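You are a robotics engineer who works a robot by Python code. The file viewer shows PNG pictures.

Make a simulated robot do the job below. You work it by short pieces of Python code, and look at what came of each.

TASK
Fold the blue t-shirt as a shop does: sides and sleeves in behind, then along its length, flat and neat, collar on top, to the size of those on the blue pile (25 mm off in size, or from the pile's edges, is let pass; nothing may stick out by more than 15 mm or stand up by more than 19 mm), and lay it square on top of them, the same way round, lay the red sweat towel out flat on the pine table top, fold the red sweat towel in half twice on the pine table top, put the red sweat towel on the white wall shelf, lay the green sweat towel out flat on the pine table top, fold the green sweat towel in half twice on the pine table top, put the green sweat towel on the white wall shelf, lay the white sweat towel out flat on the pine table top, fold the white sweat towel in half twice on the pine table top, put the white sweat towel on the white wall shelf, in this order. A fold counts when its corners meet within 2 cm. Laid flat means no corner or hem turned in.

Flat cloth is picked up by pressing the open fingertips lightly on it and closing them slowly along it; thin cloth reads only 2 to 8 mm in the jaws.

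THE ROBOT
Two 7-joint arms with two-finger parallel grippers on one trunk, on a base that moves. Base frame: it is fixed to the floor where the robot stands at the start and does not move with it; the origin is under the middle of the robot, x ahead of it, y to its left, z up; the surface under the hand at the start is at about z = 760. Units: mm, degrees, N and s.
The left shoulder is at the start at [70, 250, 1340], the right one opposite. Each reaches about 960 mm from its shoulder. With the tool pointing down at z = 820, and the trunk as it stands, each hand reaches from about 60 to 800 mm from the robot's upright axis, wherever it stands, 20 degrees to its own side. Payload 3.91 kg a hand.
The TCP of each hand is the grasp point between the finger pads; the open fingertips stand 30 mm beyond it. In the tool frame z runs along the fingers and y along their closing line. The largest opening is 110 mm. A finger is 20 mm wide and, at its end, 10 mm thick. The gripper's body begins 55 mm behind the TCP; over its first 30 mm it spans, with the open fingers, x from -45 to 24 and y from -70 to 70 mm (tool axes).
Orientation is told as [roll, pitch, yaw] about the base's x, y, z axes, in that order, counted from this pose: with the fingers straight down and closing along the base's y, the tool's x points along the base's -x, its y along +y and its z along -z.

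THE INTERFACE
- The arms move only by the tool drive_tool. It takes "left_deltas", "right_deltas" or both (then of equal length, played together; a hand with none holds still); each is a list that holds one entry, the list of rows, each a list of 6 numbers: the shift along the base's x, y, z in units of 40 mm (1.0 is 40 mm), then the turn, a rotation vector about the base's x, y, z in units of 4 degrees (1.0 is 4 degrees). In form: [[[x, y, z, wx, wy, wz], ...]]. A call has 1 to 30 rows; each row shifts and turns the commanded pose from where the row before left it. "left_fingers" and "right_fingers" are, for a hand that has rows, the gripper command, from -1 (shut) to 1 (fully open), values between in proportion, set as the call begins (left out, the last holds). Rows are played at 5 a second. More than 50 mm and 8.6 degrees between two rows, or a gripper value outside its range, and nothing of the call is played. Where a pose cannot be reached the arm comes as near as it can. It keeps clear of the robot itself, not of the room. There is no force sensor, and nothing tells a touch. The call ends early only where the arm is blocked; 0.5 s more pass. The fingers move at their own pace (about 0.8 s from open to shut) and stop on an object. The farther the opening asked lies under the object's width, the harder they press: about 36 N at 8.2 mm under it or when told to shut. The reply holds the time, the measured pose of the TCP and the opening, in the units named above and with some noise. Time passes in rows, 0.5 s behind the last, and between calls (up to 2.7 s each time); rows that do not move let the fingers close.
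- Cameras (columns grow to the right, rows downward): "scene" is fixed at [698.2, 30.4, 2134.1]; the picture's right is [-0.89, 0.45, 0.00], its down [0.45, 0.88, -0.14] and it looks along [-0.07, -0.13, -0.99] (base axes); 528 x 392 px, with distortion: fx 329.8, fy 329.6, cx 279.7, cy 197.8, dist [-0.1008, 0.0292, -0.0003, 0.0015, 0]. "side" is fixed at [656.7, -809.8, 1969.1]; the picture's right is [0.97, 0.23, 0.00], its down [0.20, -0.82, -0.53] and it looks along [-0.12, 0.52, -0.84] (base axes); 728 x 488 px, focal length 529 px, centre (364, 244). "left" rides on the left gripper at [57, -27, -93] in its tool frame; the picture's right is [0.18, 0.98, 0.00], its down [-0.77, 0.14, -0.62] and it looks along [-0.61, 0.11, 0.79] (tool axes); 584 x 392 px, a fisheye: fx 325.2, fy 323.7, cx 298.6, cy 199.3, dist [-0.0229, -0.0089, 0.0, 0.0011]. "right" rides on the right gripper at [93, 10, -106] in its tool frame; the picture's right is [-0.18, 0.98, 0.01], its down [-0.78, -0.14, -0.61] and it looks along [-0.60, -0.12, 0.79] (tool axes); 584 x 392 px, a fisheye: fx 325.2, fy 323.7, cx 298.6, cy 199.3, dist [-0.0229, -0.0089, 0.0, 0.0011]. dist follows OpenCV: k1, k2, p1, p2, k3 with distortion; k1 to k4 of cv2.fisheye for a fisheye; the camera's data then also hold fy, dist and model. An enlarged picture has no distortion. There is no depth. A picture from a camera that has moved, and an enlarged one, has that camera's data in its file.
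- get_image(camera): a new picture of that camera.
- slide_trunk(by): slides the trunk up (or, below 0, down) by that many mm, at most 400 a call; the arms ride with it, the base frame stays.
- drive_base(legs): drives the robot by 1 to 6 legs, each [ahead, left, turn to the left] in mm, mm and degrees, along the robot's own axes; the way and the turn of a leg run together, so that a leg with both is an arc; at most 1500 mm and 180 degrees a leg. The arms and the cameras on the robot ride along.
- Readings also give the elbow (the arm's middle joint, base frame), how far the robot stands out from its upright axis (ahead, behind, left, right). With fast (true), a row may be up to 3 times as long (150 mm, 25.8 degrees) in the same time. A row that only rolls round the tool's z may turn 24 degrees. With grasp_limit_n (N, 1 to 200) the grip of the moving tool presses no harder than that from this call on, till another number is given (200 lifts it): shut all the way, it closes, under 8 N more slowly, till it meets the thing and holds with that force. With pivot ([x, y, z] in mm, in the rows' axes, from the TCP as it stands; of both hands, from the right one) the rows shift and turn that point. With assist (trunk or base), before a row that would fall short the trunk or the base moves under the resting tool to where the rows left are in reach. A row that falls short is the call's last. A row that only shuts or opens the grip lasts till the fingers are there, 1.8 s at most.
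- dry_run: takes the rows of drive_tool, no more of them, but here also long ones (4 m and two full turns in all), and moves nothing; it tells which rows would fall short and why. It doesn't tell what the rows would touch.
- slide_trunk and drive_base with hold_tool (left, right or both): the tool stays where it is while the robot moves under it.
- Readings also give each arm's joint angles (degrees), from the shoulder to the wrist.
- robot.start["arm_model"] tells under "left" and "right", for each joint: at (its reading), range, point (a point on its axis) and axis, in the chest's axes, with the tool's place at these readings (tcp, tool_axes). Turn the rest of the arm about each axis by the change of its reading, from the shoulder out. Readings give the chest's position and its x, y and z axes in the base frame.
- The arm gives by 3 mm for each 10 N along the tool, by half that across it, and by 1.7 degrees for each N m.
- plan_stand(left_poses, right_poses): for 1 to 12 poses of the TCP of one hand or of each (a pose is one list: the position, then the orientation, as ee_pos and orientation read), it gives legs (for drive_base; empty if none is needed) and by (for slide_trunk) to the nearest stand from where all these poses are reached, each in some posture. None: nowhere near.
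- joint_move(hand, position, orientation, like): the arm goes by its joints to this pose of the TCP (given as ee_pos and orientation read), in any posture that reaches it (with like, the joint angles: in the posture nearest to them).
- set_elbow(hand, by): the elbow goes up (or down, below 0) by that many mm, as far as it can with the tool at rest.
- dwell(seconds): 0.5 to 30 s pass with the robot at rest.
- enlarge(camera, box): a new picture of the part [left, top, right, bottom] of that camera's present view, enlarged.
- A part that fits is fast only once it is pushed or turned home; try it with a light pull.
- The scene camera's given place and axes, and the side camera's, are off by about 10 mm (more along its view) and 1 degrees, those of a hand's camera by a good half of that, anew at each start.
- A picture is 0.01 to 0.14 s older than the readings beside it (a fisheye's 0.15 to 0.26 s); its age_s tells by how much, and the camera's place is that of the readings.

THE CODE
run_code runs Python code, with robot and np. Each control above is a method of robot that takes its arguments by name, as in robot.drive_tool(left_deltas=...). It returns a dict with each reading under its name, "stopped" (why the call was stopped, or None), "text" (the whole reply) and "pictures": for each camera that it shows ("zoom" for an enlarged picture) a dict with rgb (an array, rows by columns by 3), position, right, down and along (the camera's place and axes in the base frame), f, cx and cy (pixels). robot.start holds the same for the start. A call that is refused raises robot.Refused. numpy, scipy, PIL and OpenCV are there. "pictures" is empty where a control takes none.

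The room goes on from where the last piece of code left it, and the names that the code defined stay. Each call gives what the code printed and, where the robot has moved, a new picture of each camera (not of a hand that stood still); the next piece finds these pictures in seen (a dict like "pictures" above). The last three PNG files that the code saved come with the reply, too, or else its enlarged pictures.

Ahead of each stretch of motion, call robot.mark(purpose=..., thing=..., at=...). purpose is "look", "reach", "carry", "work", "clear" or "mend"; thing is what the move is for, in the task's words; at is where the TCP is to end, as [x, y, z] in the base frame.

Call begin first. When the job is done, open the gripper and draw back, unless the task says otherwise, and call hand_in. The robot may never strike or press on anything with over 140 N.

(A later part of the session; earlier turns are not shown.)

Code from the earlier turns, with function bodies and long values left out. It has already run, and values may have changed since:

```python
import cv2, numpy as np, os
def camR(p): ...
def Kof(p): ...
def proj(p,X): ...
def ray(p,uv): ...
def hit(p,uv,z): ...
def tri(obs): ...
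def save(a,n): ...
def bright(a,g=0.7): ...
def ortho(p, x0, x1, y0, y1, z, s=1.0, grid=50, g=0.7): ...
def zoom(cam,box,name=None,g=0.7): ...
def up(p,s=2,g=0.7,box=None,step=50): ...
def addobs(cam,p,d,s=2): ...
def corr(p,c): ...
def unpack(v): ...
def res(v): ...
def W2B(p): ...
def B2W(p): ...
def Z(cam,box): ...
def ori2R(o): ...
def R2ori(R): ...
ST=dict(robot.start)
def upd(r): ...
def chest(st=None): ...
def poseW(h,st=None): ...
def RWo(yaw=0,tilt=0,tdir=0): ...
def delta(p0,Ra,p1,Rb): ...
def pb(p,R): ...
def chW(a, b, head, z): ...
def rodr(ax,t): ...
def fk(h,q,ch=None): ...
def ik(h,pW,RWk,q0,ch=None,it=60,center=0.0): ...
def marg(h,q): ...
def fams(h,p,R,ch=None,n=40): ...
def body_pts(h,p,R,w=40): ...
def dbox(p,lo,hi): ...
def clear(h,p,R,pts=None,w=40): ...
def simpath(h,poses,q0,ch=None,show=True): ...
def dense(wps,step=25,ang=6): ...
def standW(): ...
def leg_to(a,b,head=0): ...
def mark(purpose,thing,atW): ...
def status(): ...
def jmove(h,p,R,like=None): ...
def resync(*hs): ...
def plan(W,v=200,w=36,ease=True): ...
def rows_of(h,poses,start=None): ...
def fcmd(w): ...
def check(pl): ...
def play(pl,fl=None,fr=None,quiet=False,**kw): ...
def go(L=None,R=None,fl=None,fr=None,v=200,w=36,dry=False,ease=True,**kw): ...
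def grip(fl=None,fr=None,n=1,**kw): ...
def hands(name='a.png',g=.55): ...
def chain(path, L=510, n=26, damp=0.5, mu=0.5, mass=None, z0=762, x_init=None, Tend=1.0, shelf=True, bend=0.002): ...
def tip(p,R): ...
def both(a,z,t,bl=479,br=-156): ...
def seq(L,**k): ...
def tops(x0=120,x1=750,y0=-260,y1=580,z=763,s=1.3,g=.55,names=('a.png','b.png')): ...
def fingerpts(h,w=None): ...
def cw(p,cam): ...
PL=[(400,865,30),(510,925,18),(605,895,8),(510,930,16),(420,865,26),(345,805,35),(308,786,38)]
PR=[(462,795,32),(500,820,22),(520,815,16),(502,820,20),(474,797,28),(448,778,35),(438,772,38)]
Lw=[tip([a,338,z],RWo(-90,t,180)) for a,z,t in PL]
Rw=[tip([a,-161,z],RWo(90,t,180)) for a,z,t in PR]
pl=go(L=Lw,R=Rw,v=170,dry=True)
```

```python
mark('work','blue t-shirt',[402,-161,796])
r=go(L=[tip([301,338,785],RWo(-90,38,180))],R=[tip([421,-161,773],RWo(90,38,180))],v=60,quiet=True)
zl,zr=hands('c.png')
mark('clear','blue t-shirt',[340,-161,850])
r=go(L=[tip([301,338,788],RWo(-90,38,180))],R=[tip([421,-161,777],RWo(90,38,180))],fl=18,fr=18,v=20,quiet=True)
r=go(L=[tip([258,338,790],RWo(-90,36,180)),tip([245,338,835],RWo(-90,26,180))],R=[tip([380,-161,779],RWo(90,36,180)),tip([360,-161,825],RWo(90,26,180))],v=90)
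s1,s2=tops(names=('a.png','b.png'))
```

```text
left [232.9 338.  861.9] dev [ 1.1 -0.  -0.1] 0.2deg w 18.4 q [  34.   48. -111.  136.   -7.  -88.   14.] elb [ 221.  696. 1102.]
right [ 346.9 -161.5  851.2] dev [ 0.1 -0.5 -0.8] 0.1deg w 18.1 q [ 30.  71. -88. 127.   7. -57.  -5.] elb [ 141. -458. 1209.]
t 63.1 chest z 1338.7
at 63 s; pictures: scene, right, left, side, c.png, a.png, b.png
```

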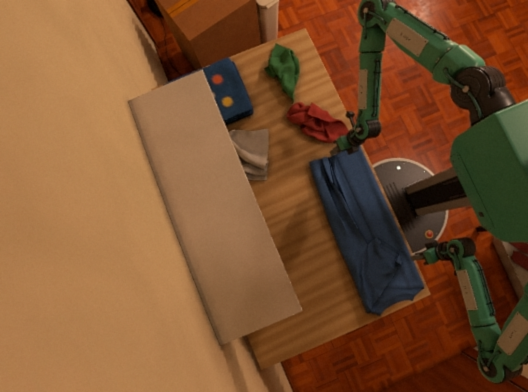

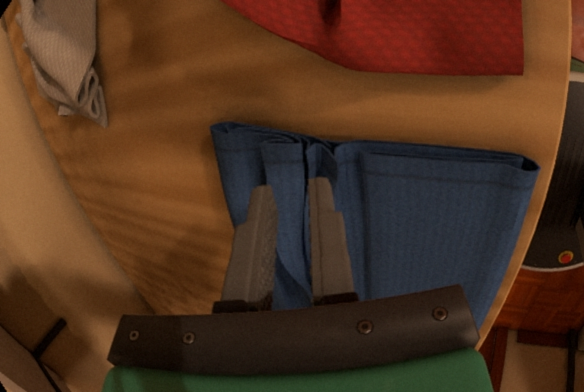

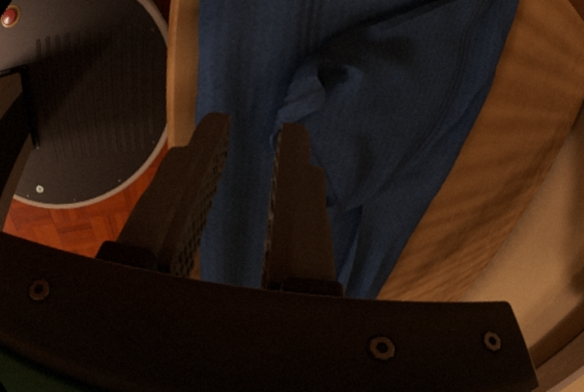

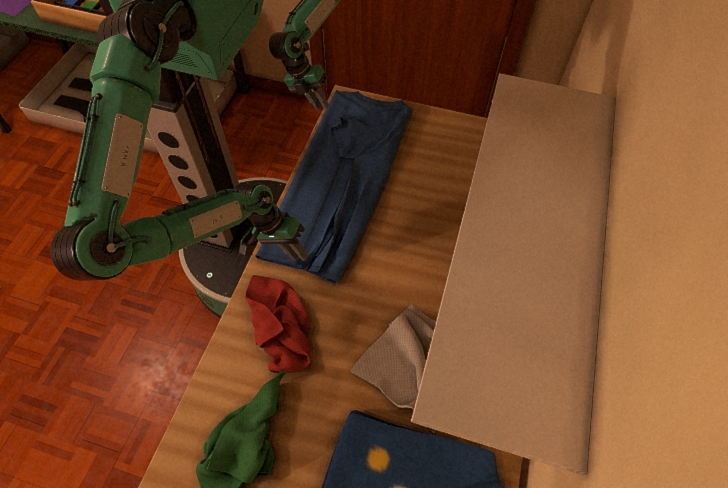

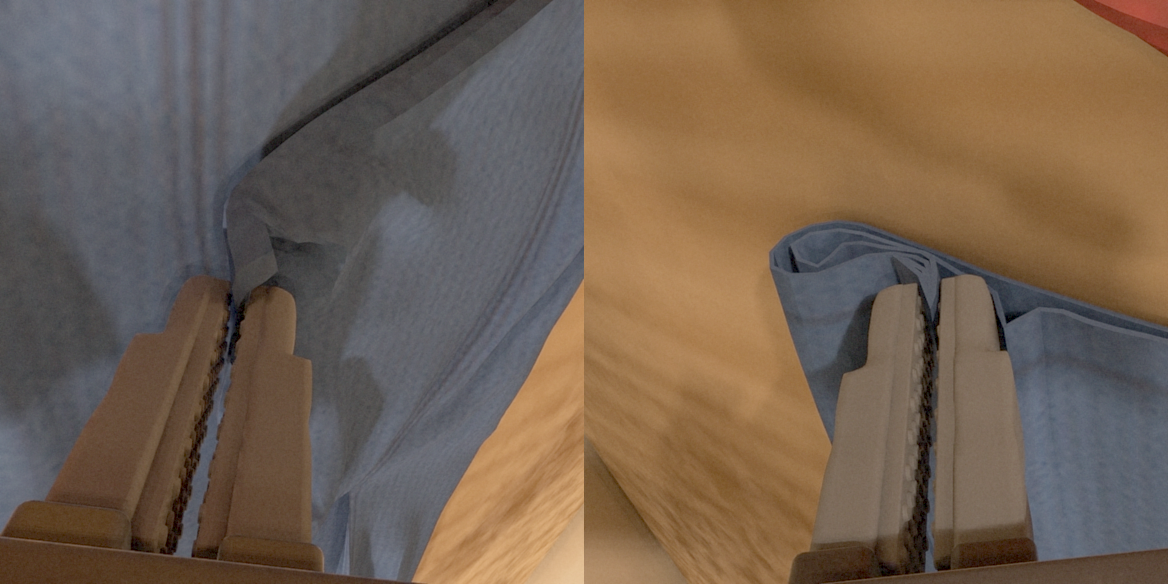

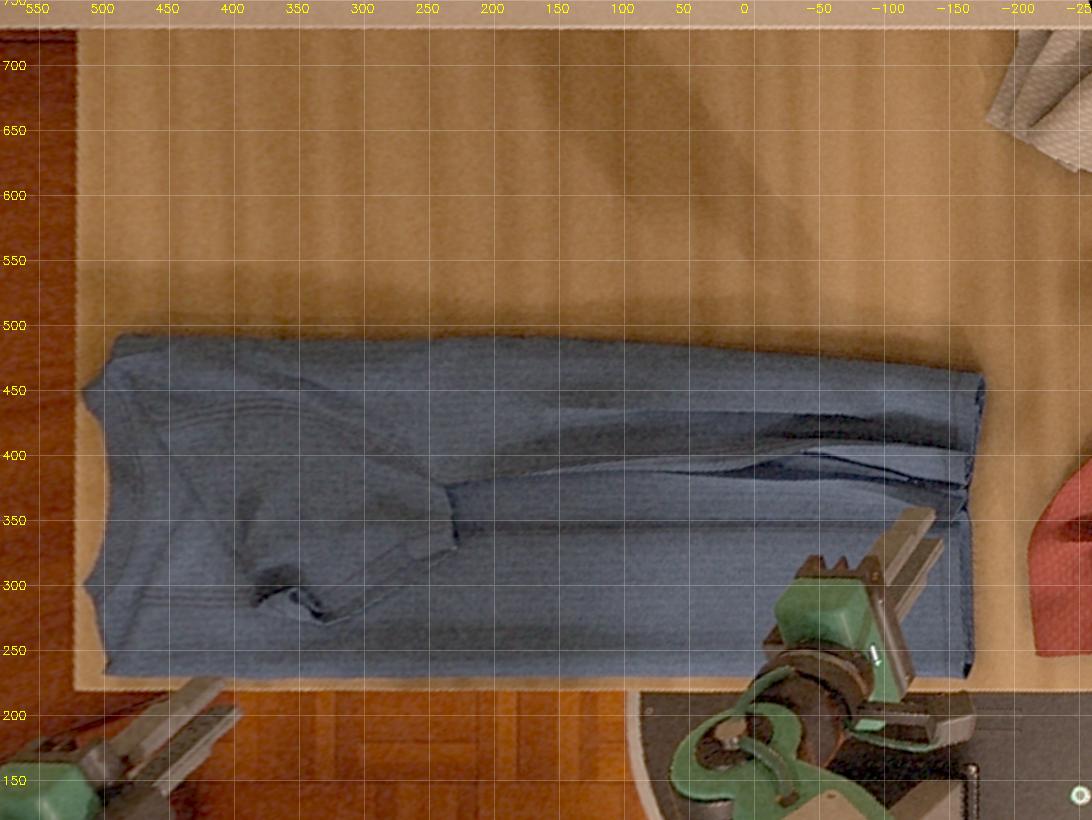

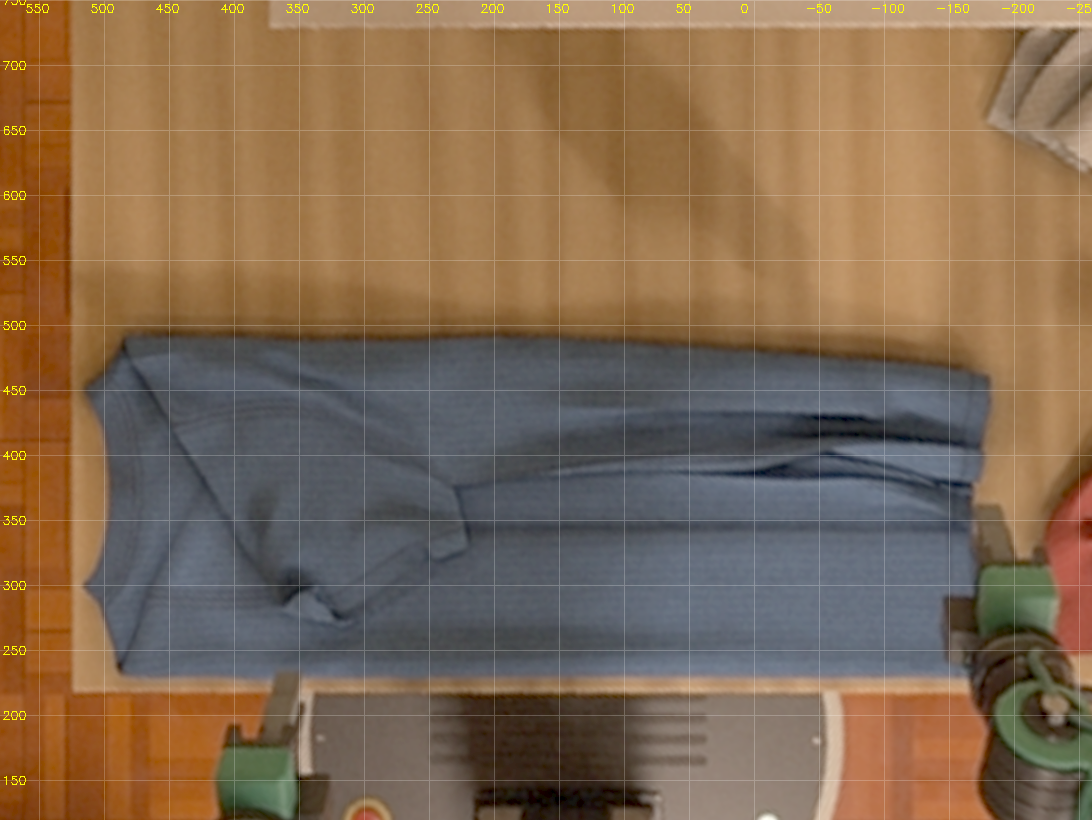

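```python
b=Z('right',[190,80,400,230]);save(up(b,2,.5),'a.png')
c=Z('side',[250,215,360,295]);save(up(c,2,.5),'b.png')
a=Z('left',[240,20,420,220]);save(up(a,2,.45),'c.png')
```

```text
at 63 s; pictures: a.png, b.png, c.png
```

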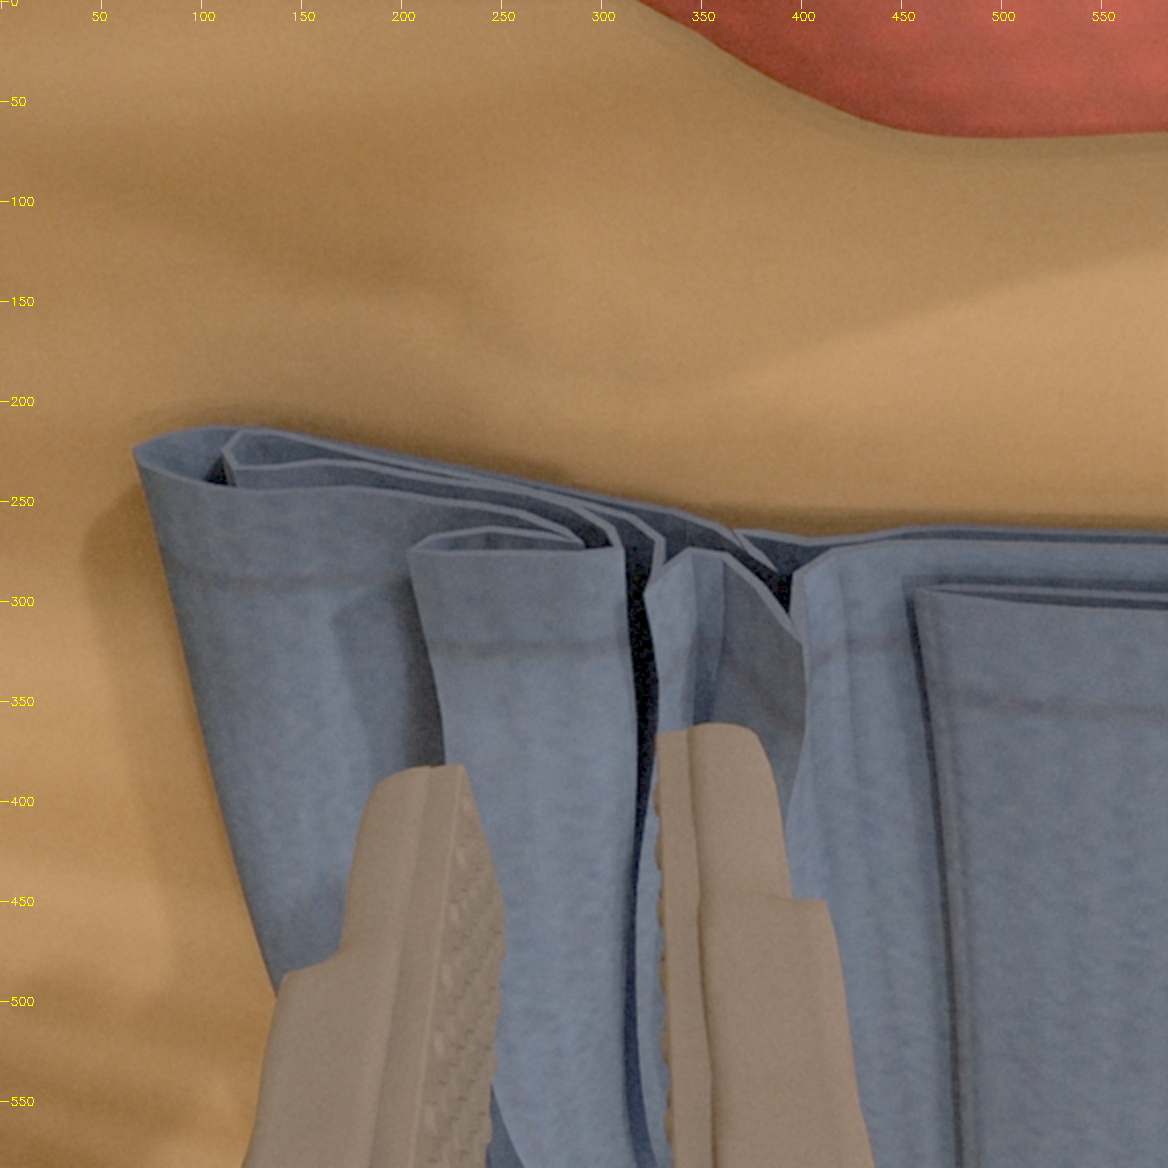

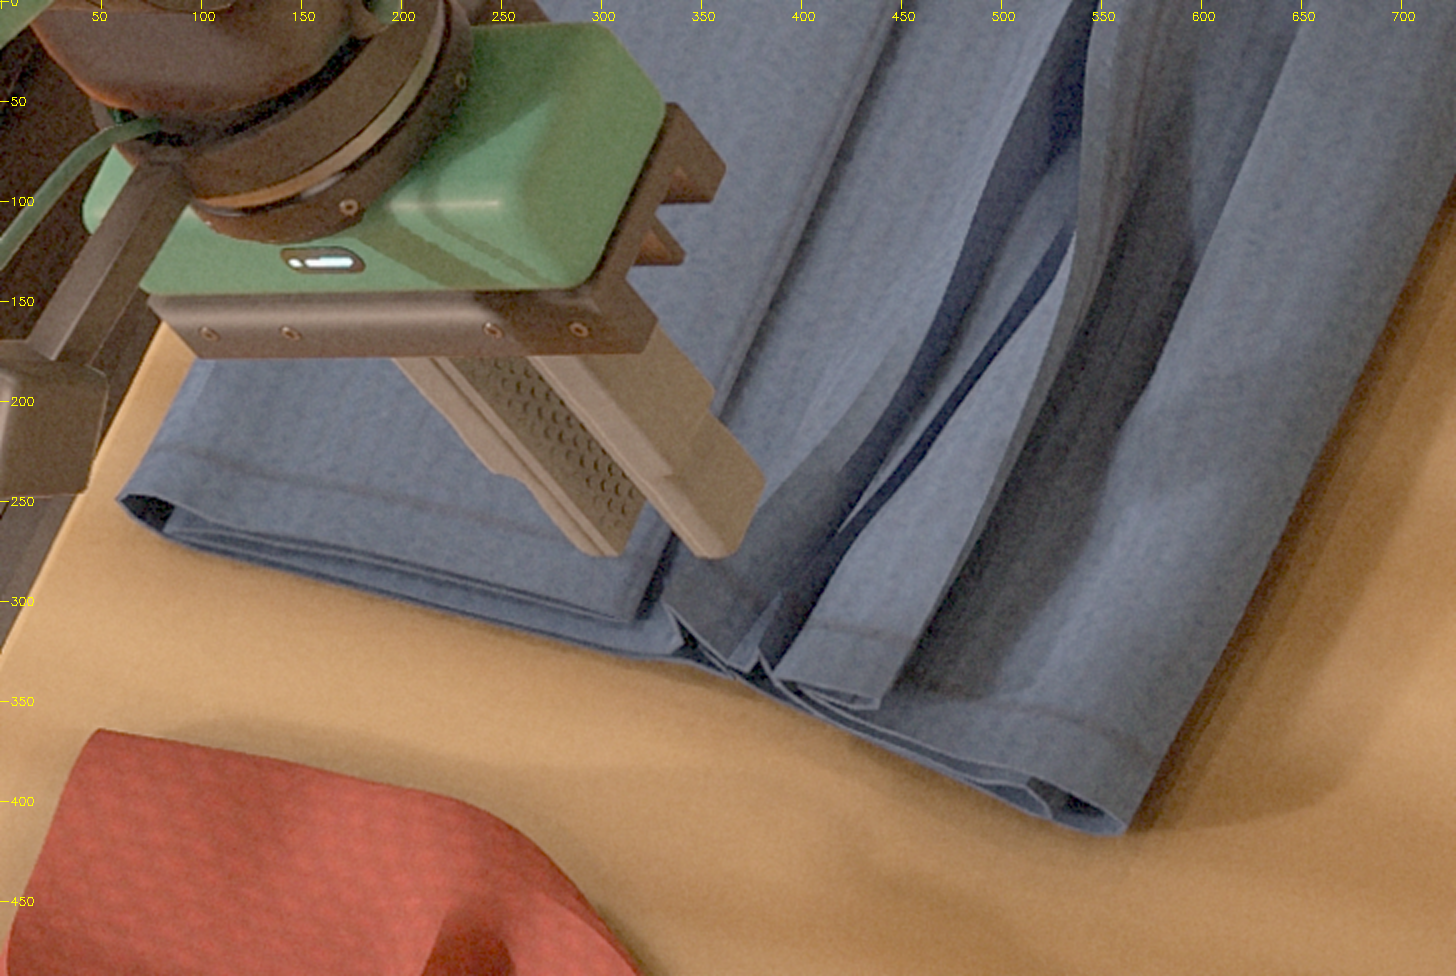

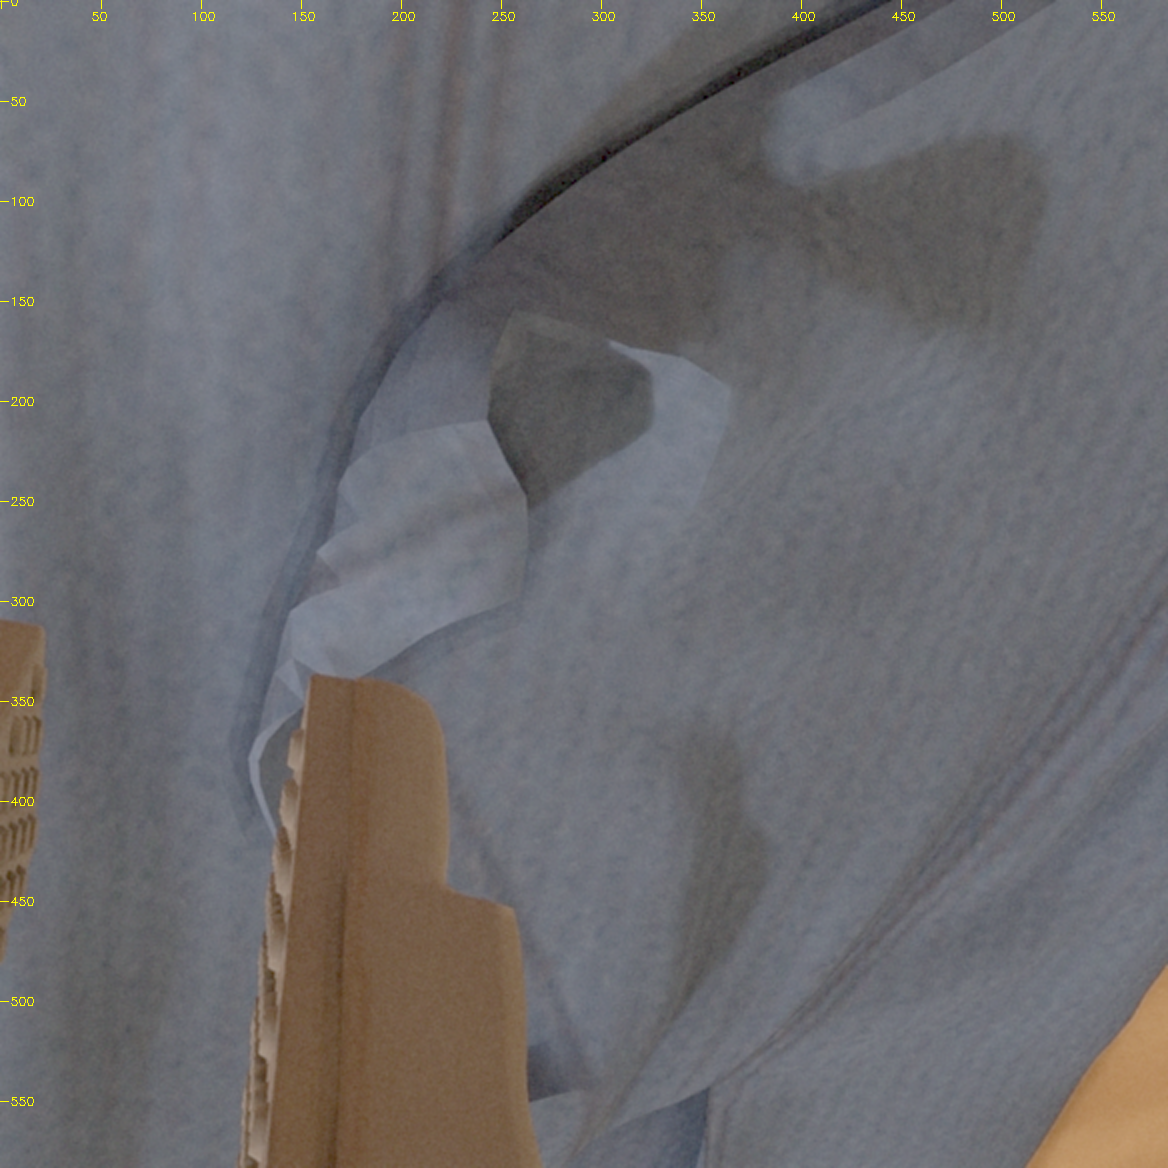

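```python
for n,u,v in(('lip',(408,550),(878,707)),('crease',(622,550),(775,683)),('ridge',(803,640),(665,602)),('fold',(134,449),(1125,830)),('flap1 corner',(916,590),(630,620)),('flap top',(370,487),(985,765))):
    print(n,tri([(b,np.array(u)/2),(c,np.array(v)/2)]))
d=Z('side',[310,95,400,170]);e=Z('scene',[355,235,425,305])
save(up(d,2,.5),'a.png');save(up(e,2,.5),'b.png')
save(np.hstack([ortho(q,220,400,200,420,775,3,grid=20,g=.45) for q in(d,e)]),'c.png')
```

```text
lip (array([ 406.8, -168.6,  783. ]), [array([ -1. , -15.8]), array([ 1.6, -9.5])])
crease (array([ 381.4, -164.5,  772.7]), [array([ -0.7, -15.6]), array([ 1.5, -9.2])])
ridge (array([ 354.5, -157.9,  780.8]), [array([ -1.2, -13.2]), array([ 0.6, -7.4])])
fold (array([ 462.9, -174. ,  769.1]), [array([ -0.9, -14.4]), array([ 2.3, -9.6])])
flap1 corner (array([ 344.9, -157.3,  767. ]), [array([ -0.7, -12.5]), array([ 0.8, -7.1])])
flap top (array([ 428. , -164.8,  761.4]), [array([ -0.5, -12.6]), array([ 1.8, -8.2])])
at 63 s; pictures: a.png, b.png, c.png
```

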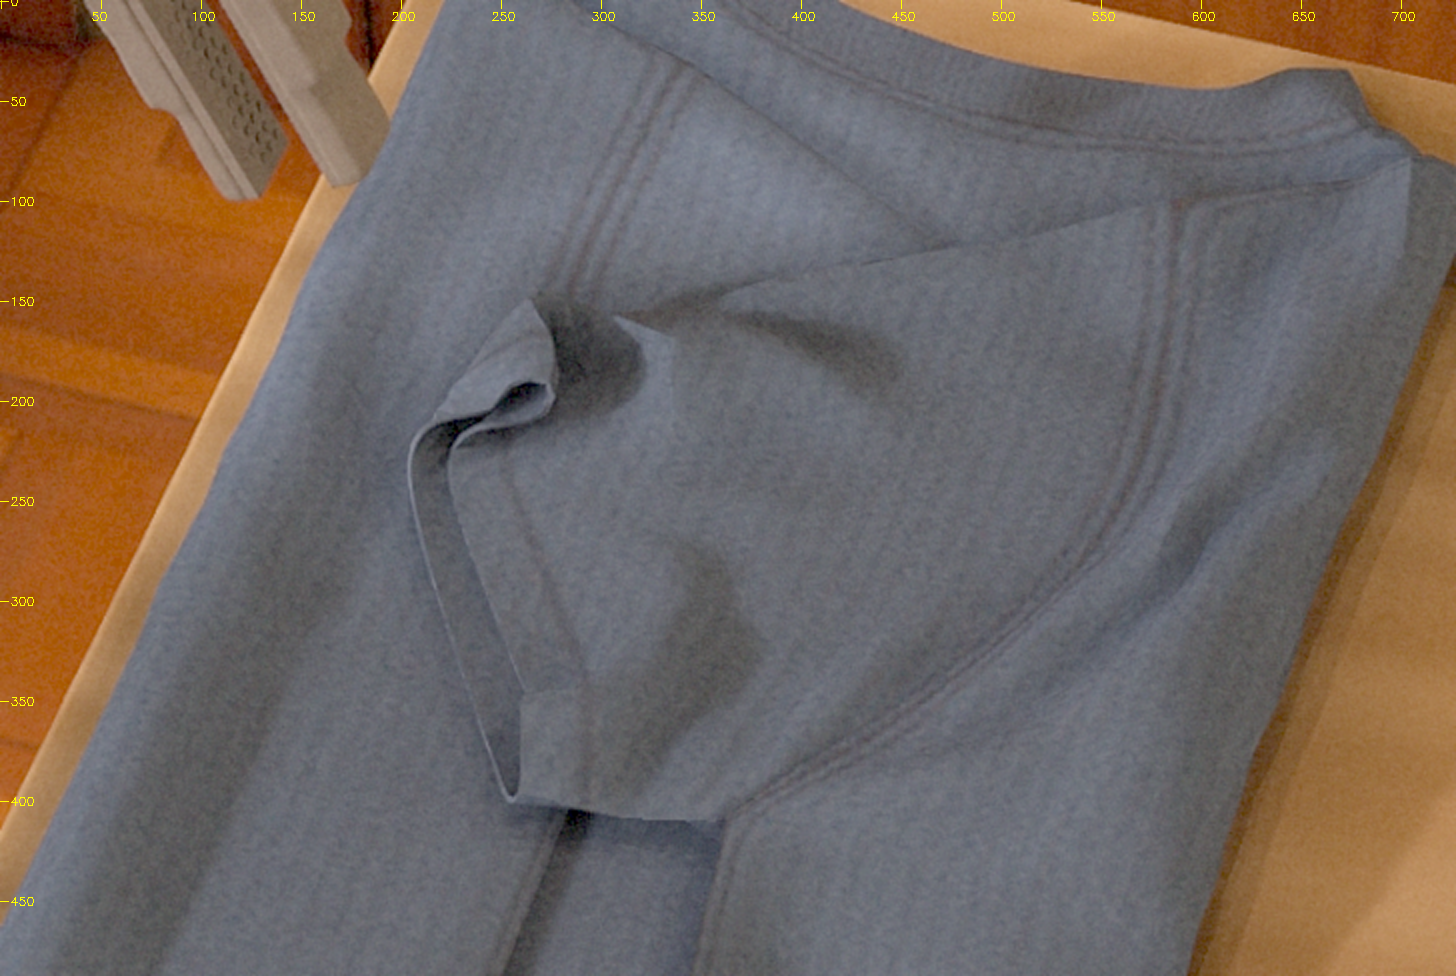

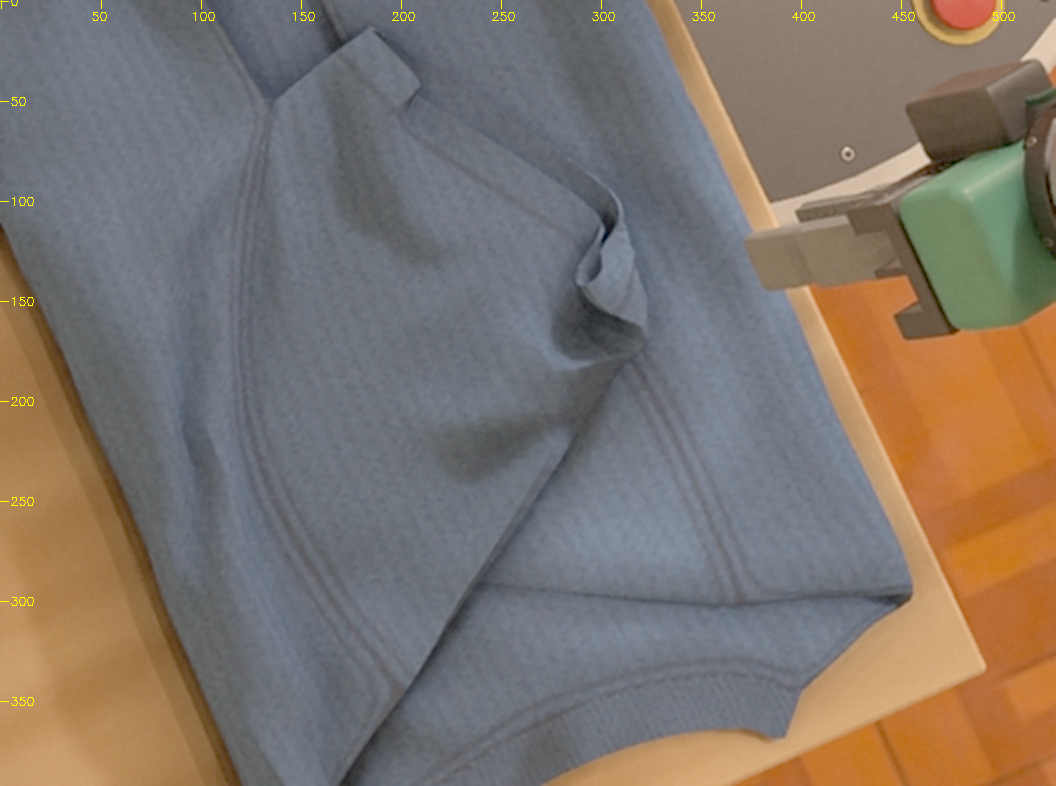

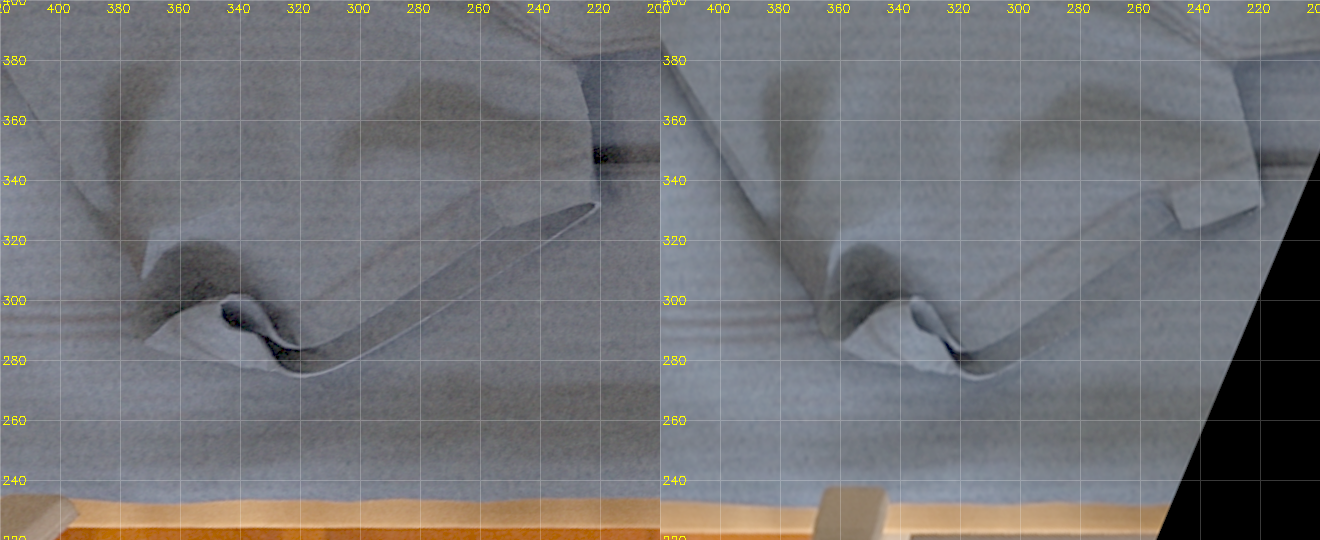

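```python
VL=RWo(-90);VR=RWo(90)
mark('mend','blue t-shirt',[470,-148,789])
Lw=[tip([290,340,825],RWo(-90,12,180)),tip([332,340,805],VL),tip([332,340,780],VL)]
Rw=[tip([400,-152,815],RWo(90,12,180)),tip([436,-148,790],VR),tip([436,-148,760],VR)]
r=go(L=Lw,R=Rw,fl=2,fr=2,v=[120,120,50])
r=go(L=[tip([264,344,779],VL)],R=[tip([468,-146,760],VR)],v=70)
r=go(L=[tip([258,344,820],VL)],R=[tip([470,-146,774],VR)],v=70)
s1,s2=tops(names=('a.png',None),x0=180,x1=560,s=1.7);b=Z('right',[200,80,480,260]);save(up(b,1,.5),'b.png');d=Z('side',[310,95,400,170]);save(up(d,1,.5),'c.png')
```

```text
left [331.9 341.  809.9] dev [-0.1  1.  -0.1] 0.2deg w 0.0 q [  48.   45. -102.  117.   42.  -71.   -6.] elb [ 283.  682. 1138.]
right [ 435.9 -148.1  792.1] dev [-0.1 -0.1  2.1] 0.1deg w 0.0 q [ 45.  55. -89. 102.  54. -62. -34.] elb [ 239. -403. 1168.]
t 65.2 chest z 1340.6
left [264.5 344.2 808.8] dev [ 0.5  0.2 -0.2] 0.2deg w 0.0 q [  43.   47. -105.  124.   33.  -72.    1.] elb [ 259.  693. 1127.]
right [ 468.3 -145.4  791.9] dev [0.3 0.6 1.9] 0.1deg w 0.0 q [ 47.  52. -88.  97.  57. -63. -38.] elb [ 255. -391. 1163.]
t 66.8 chest z 1340.0
left [258.8 344.3 849.9] dev [ 0.8  0.3 -0.1] 0.2deg w 0.0 q [  45.   49. -104.  130.   35.  -77.    2.] elb [ 258.  702. 1140.]
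right [ 470.2 -145.6  803.3] dev [ 0.2  0.4 -0.7] 0.1deg w 0.0 q [ 48.  53. -88.  98.  58. -64. -37.] elb [ 255. -395. 1168.]
t 68.0 chest z 1339.7
at 68 s; pictures: scene, right, left, side, a.png, b.png, c.png
```

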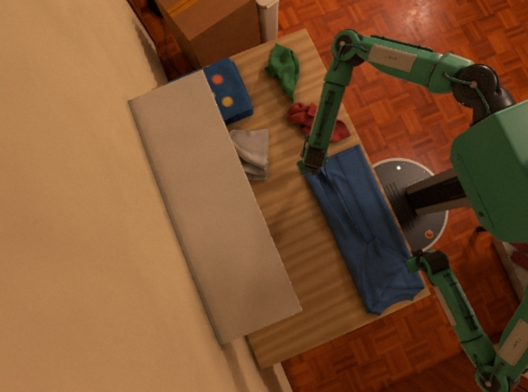

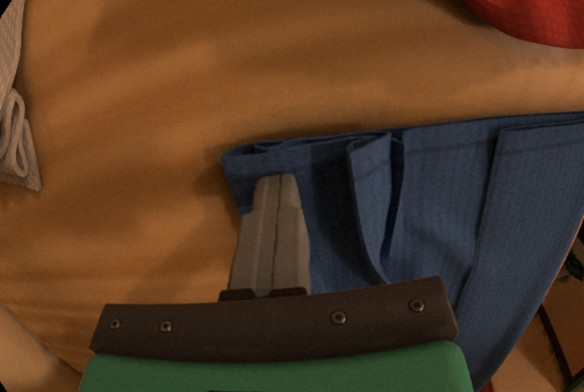

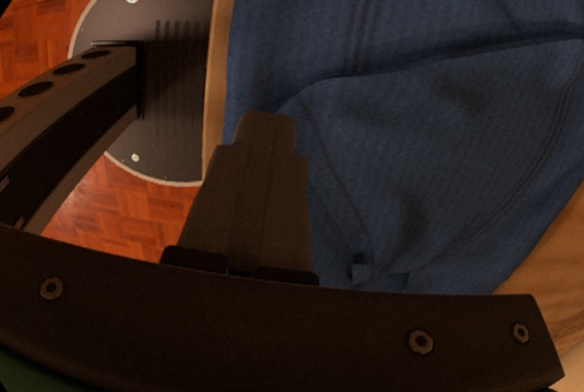

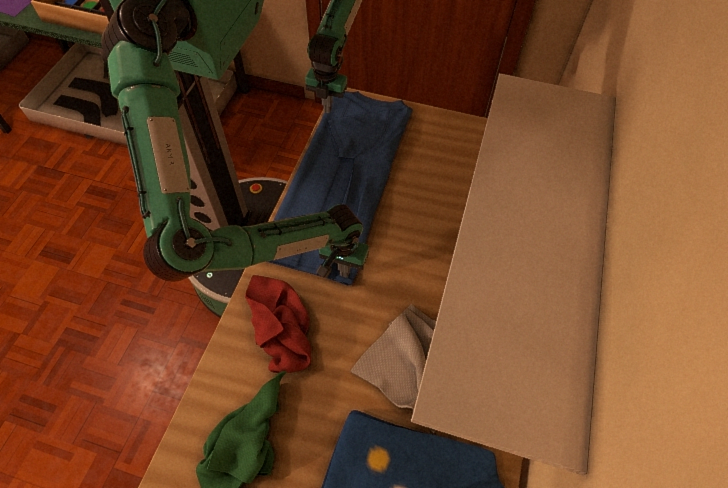

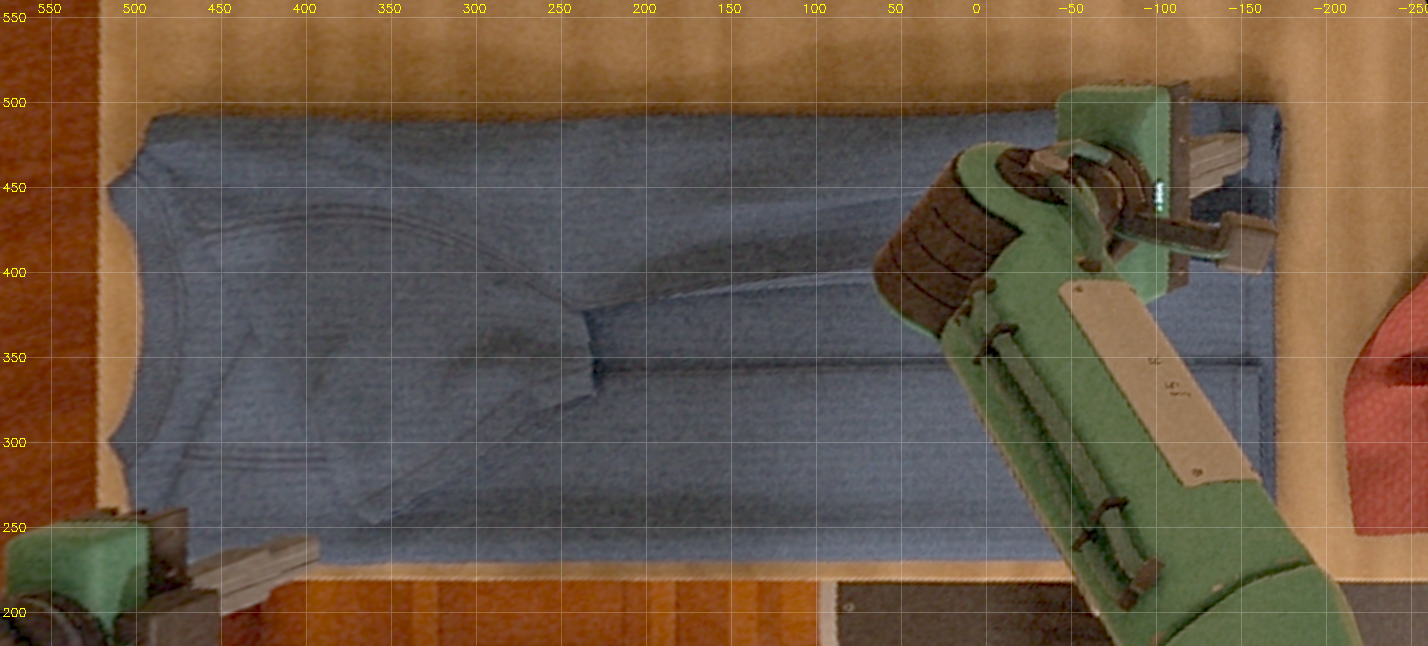

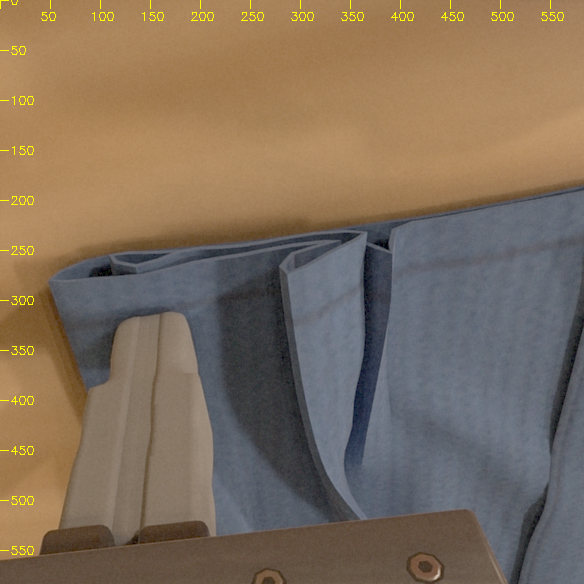

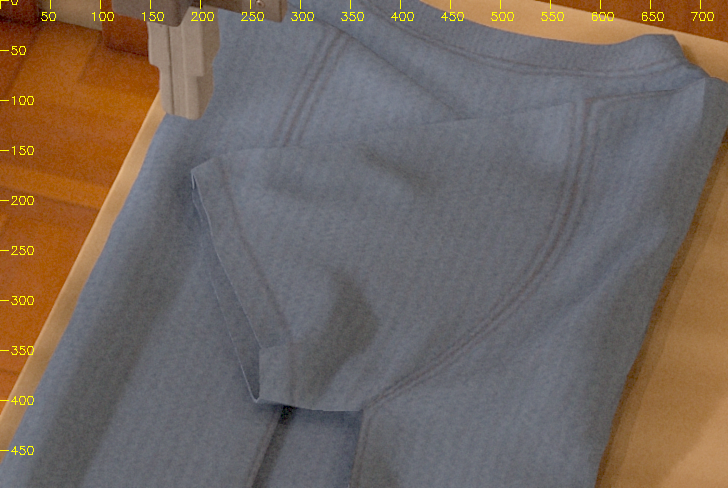

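```python
mark('mend','blue t-shirt',[380,-40,830])
r=go(R=[tip([445,-146,770],VR),tip([388,-146,769],VR),tip([382,-100,769],VR),tip([382,-20,770],VR),tip([375,-10,830],VR)],v=100)
s1,s2=tops(names=('a.png','c.png'),x0=180,x1=560,s=1.7);b=Z('right',[130,0,480,260]);save(up(b,1,.5),'b.png')
```

```text
right [374.8  -9.3 859.6] dev [-0.2  0.7 -0.4] 0.1deg w 0.0 q [ 46.  45. -89. 118.  48. -79. -13.] elb [ 276. -358. 1135.]
t 71.5 chest z 1340.1
at 71 s; pictures: scene, right, side, a.png, c.png, b.png
```

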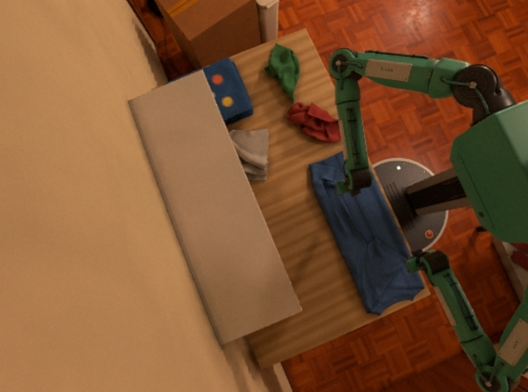

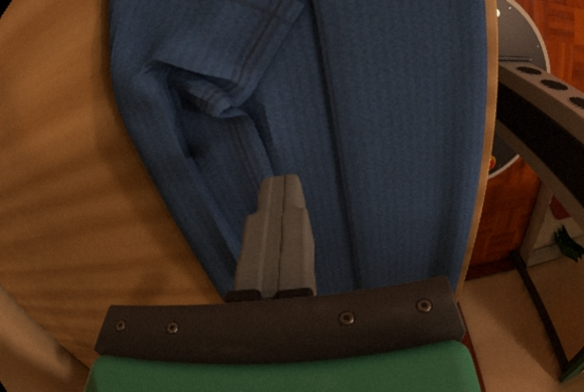

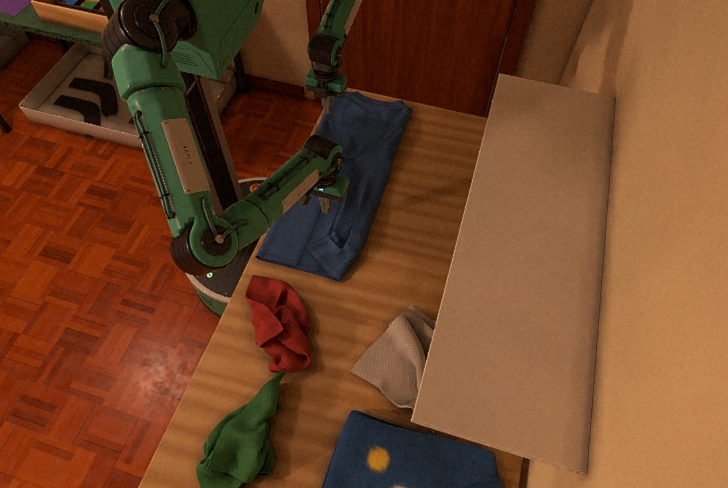

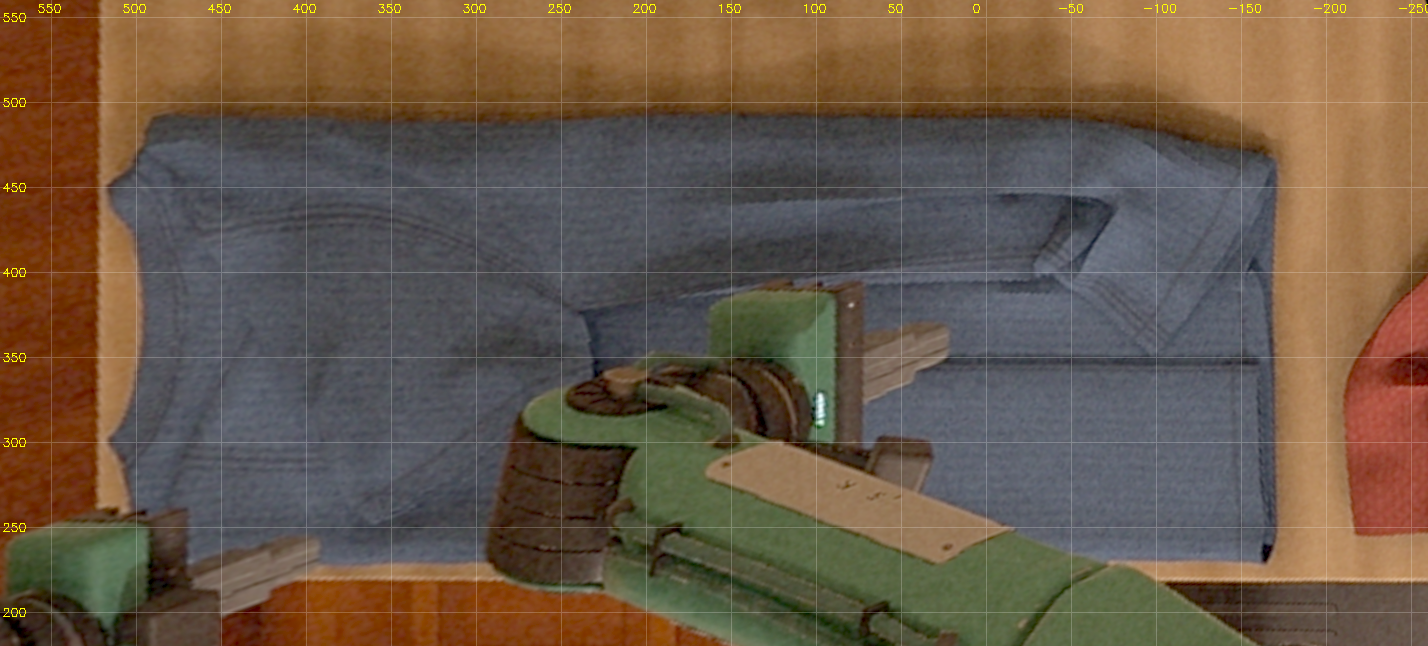

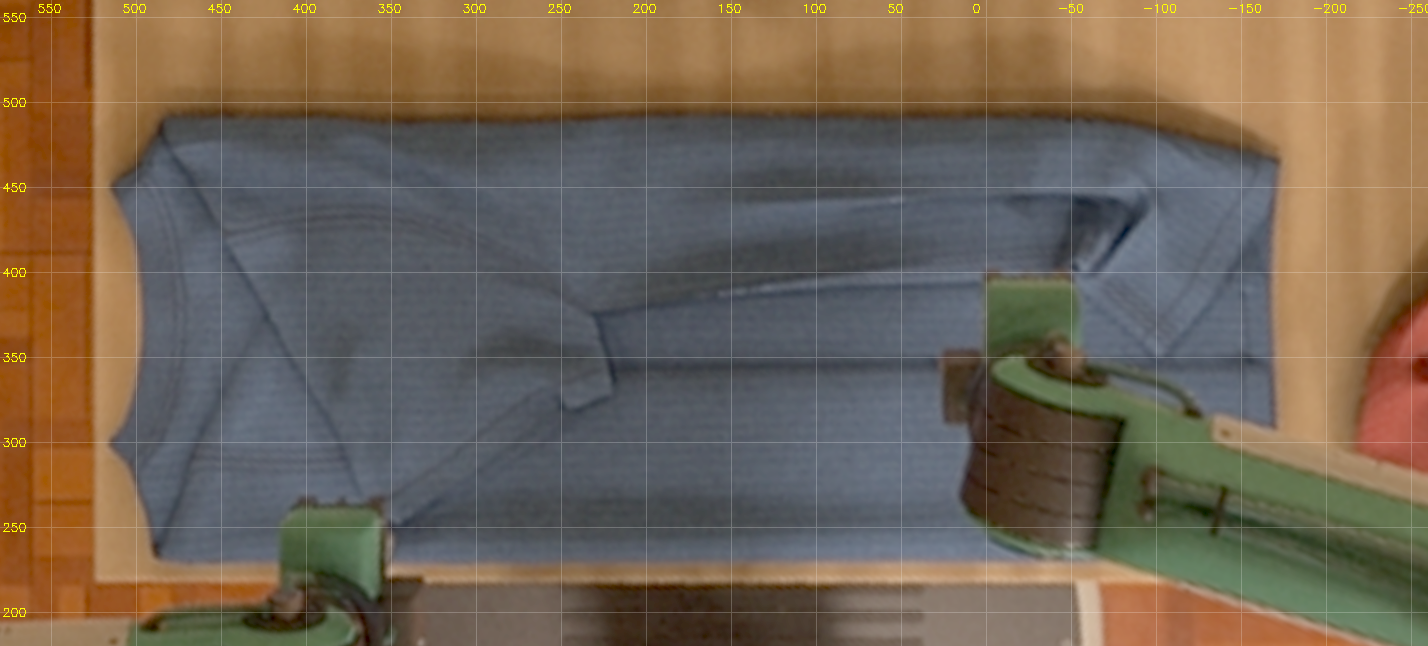

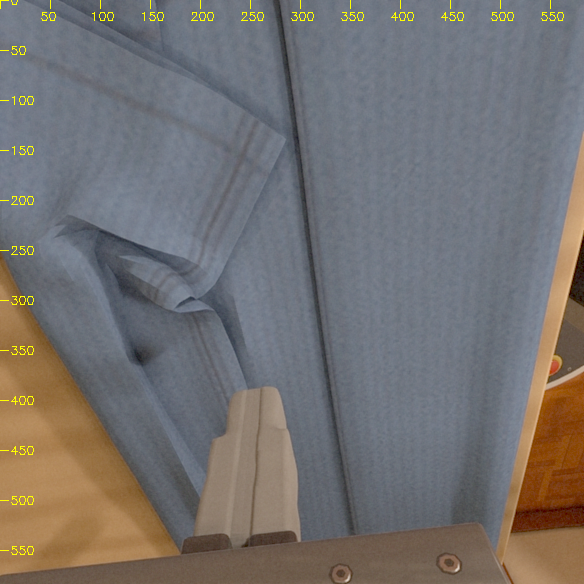

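```python
c=Z('side',[285,205,375,290]);save(up(c,2,.5),'a.png');b=Z('right',[120,0,330,200]);save(up(b,2,.5),'b.png')
```

```text
at 71 s; pictures: a.png, b.png
```

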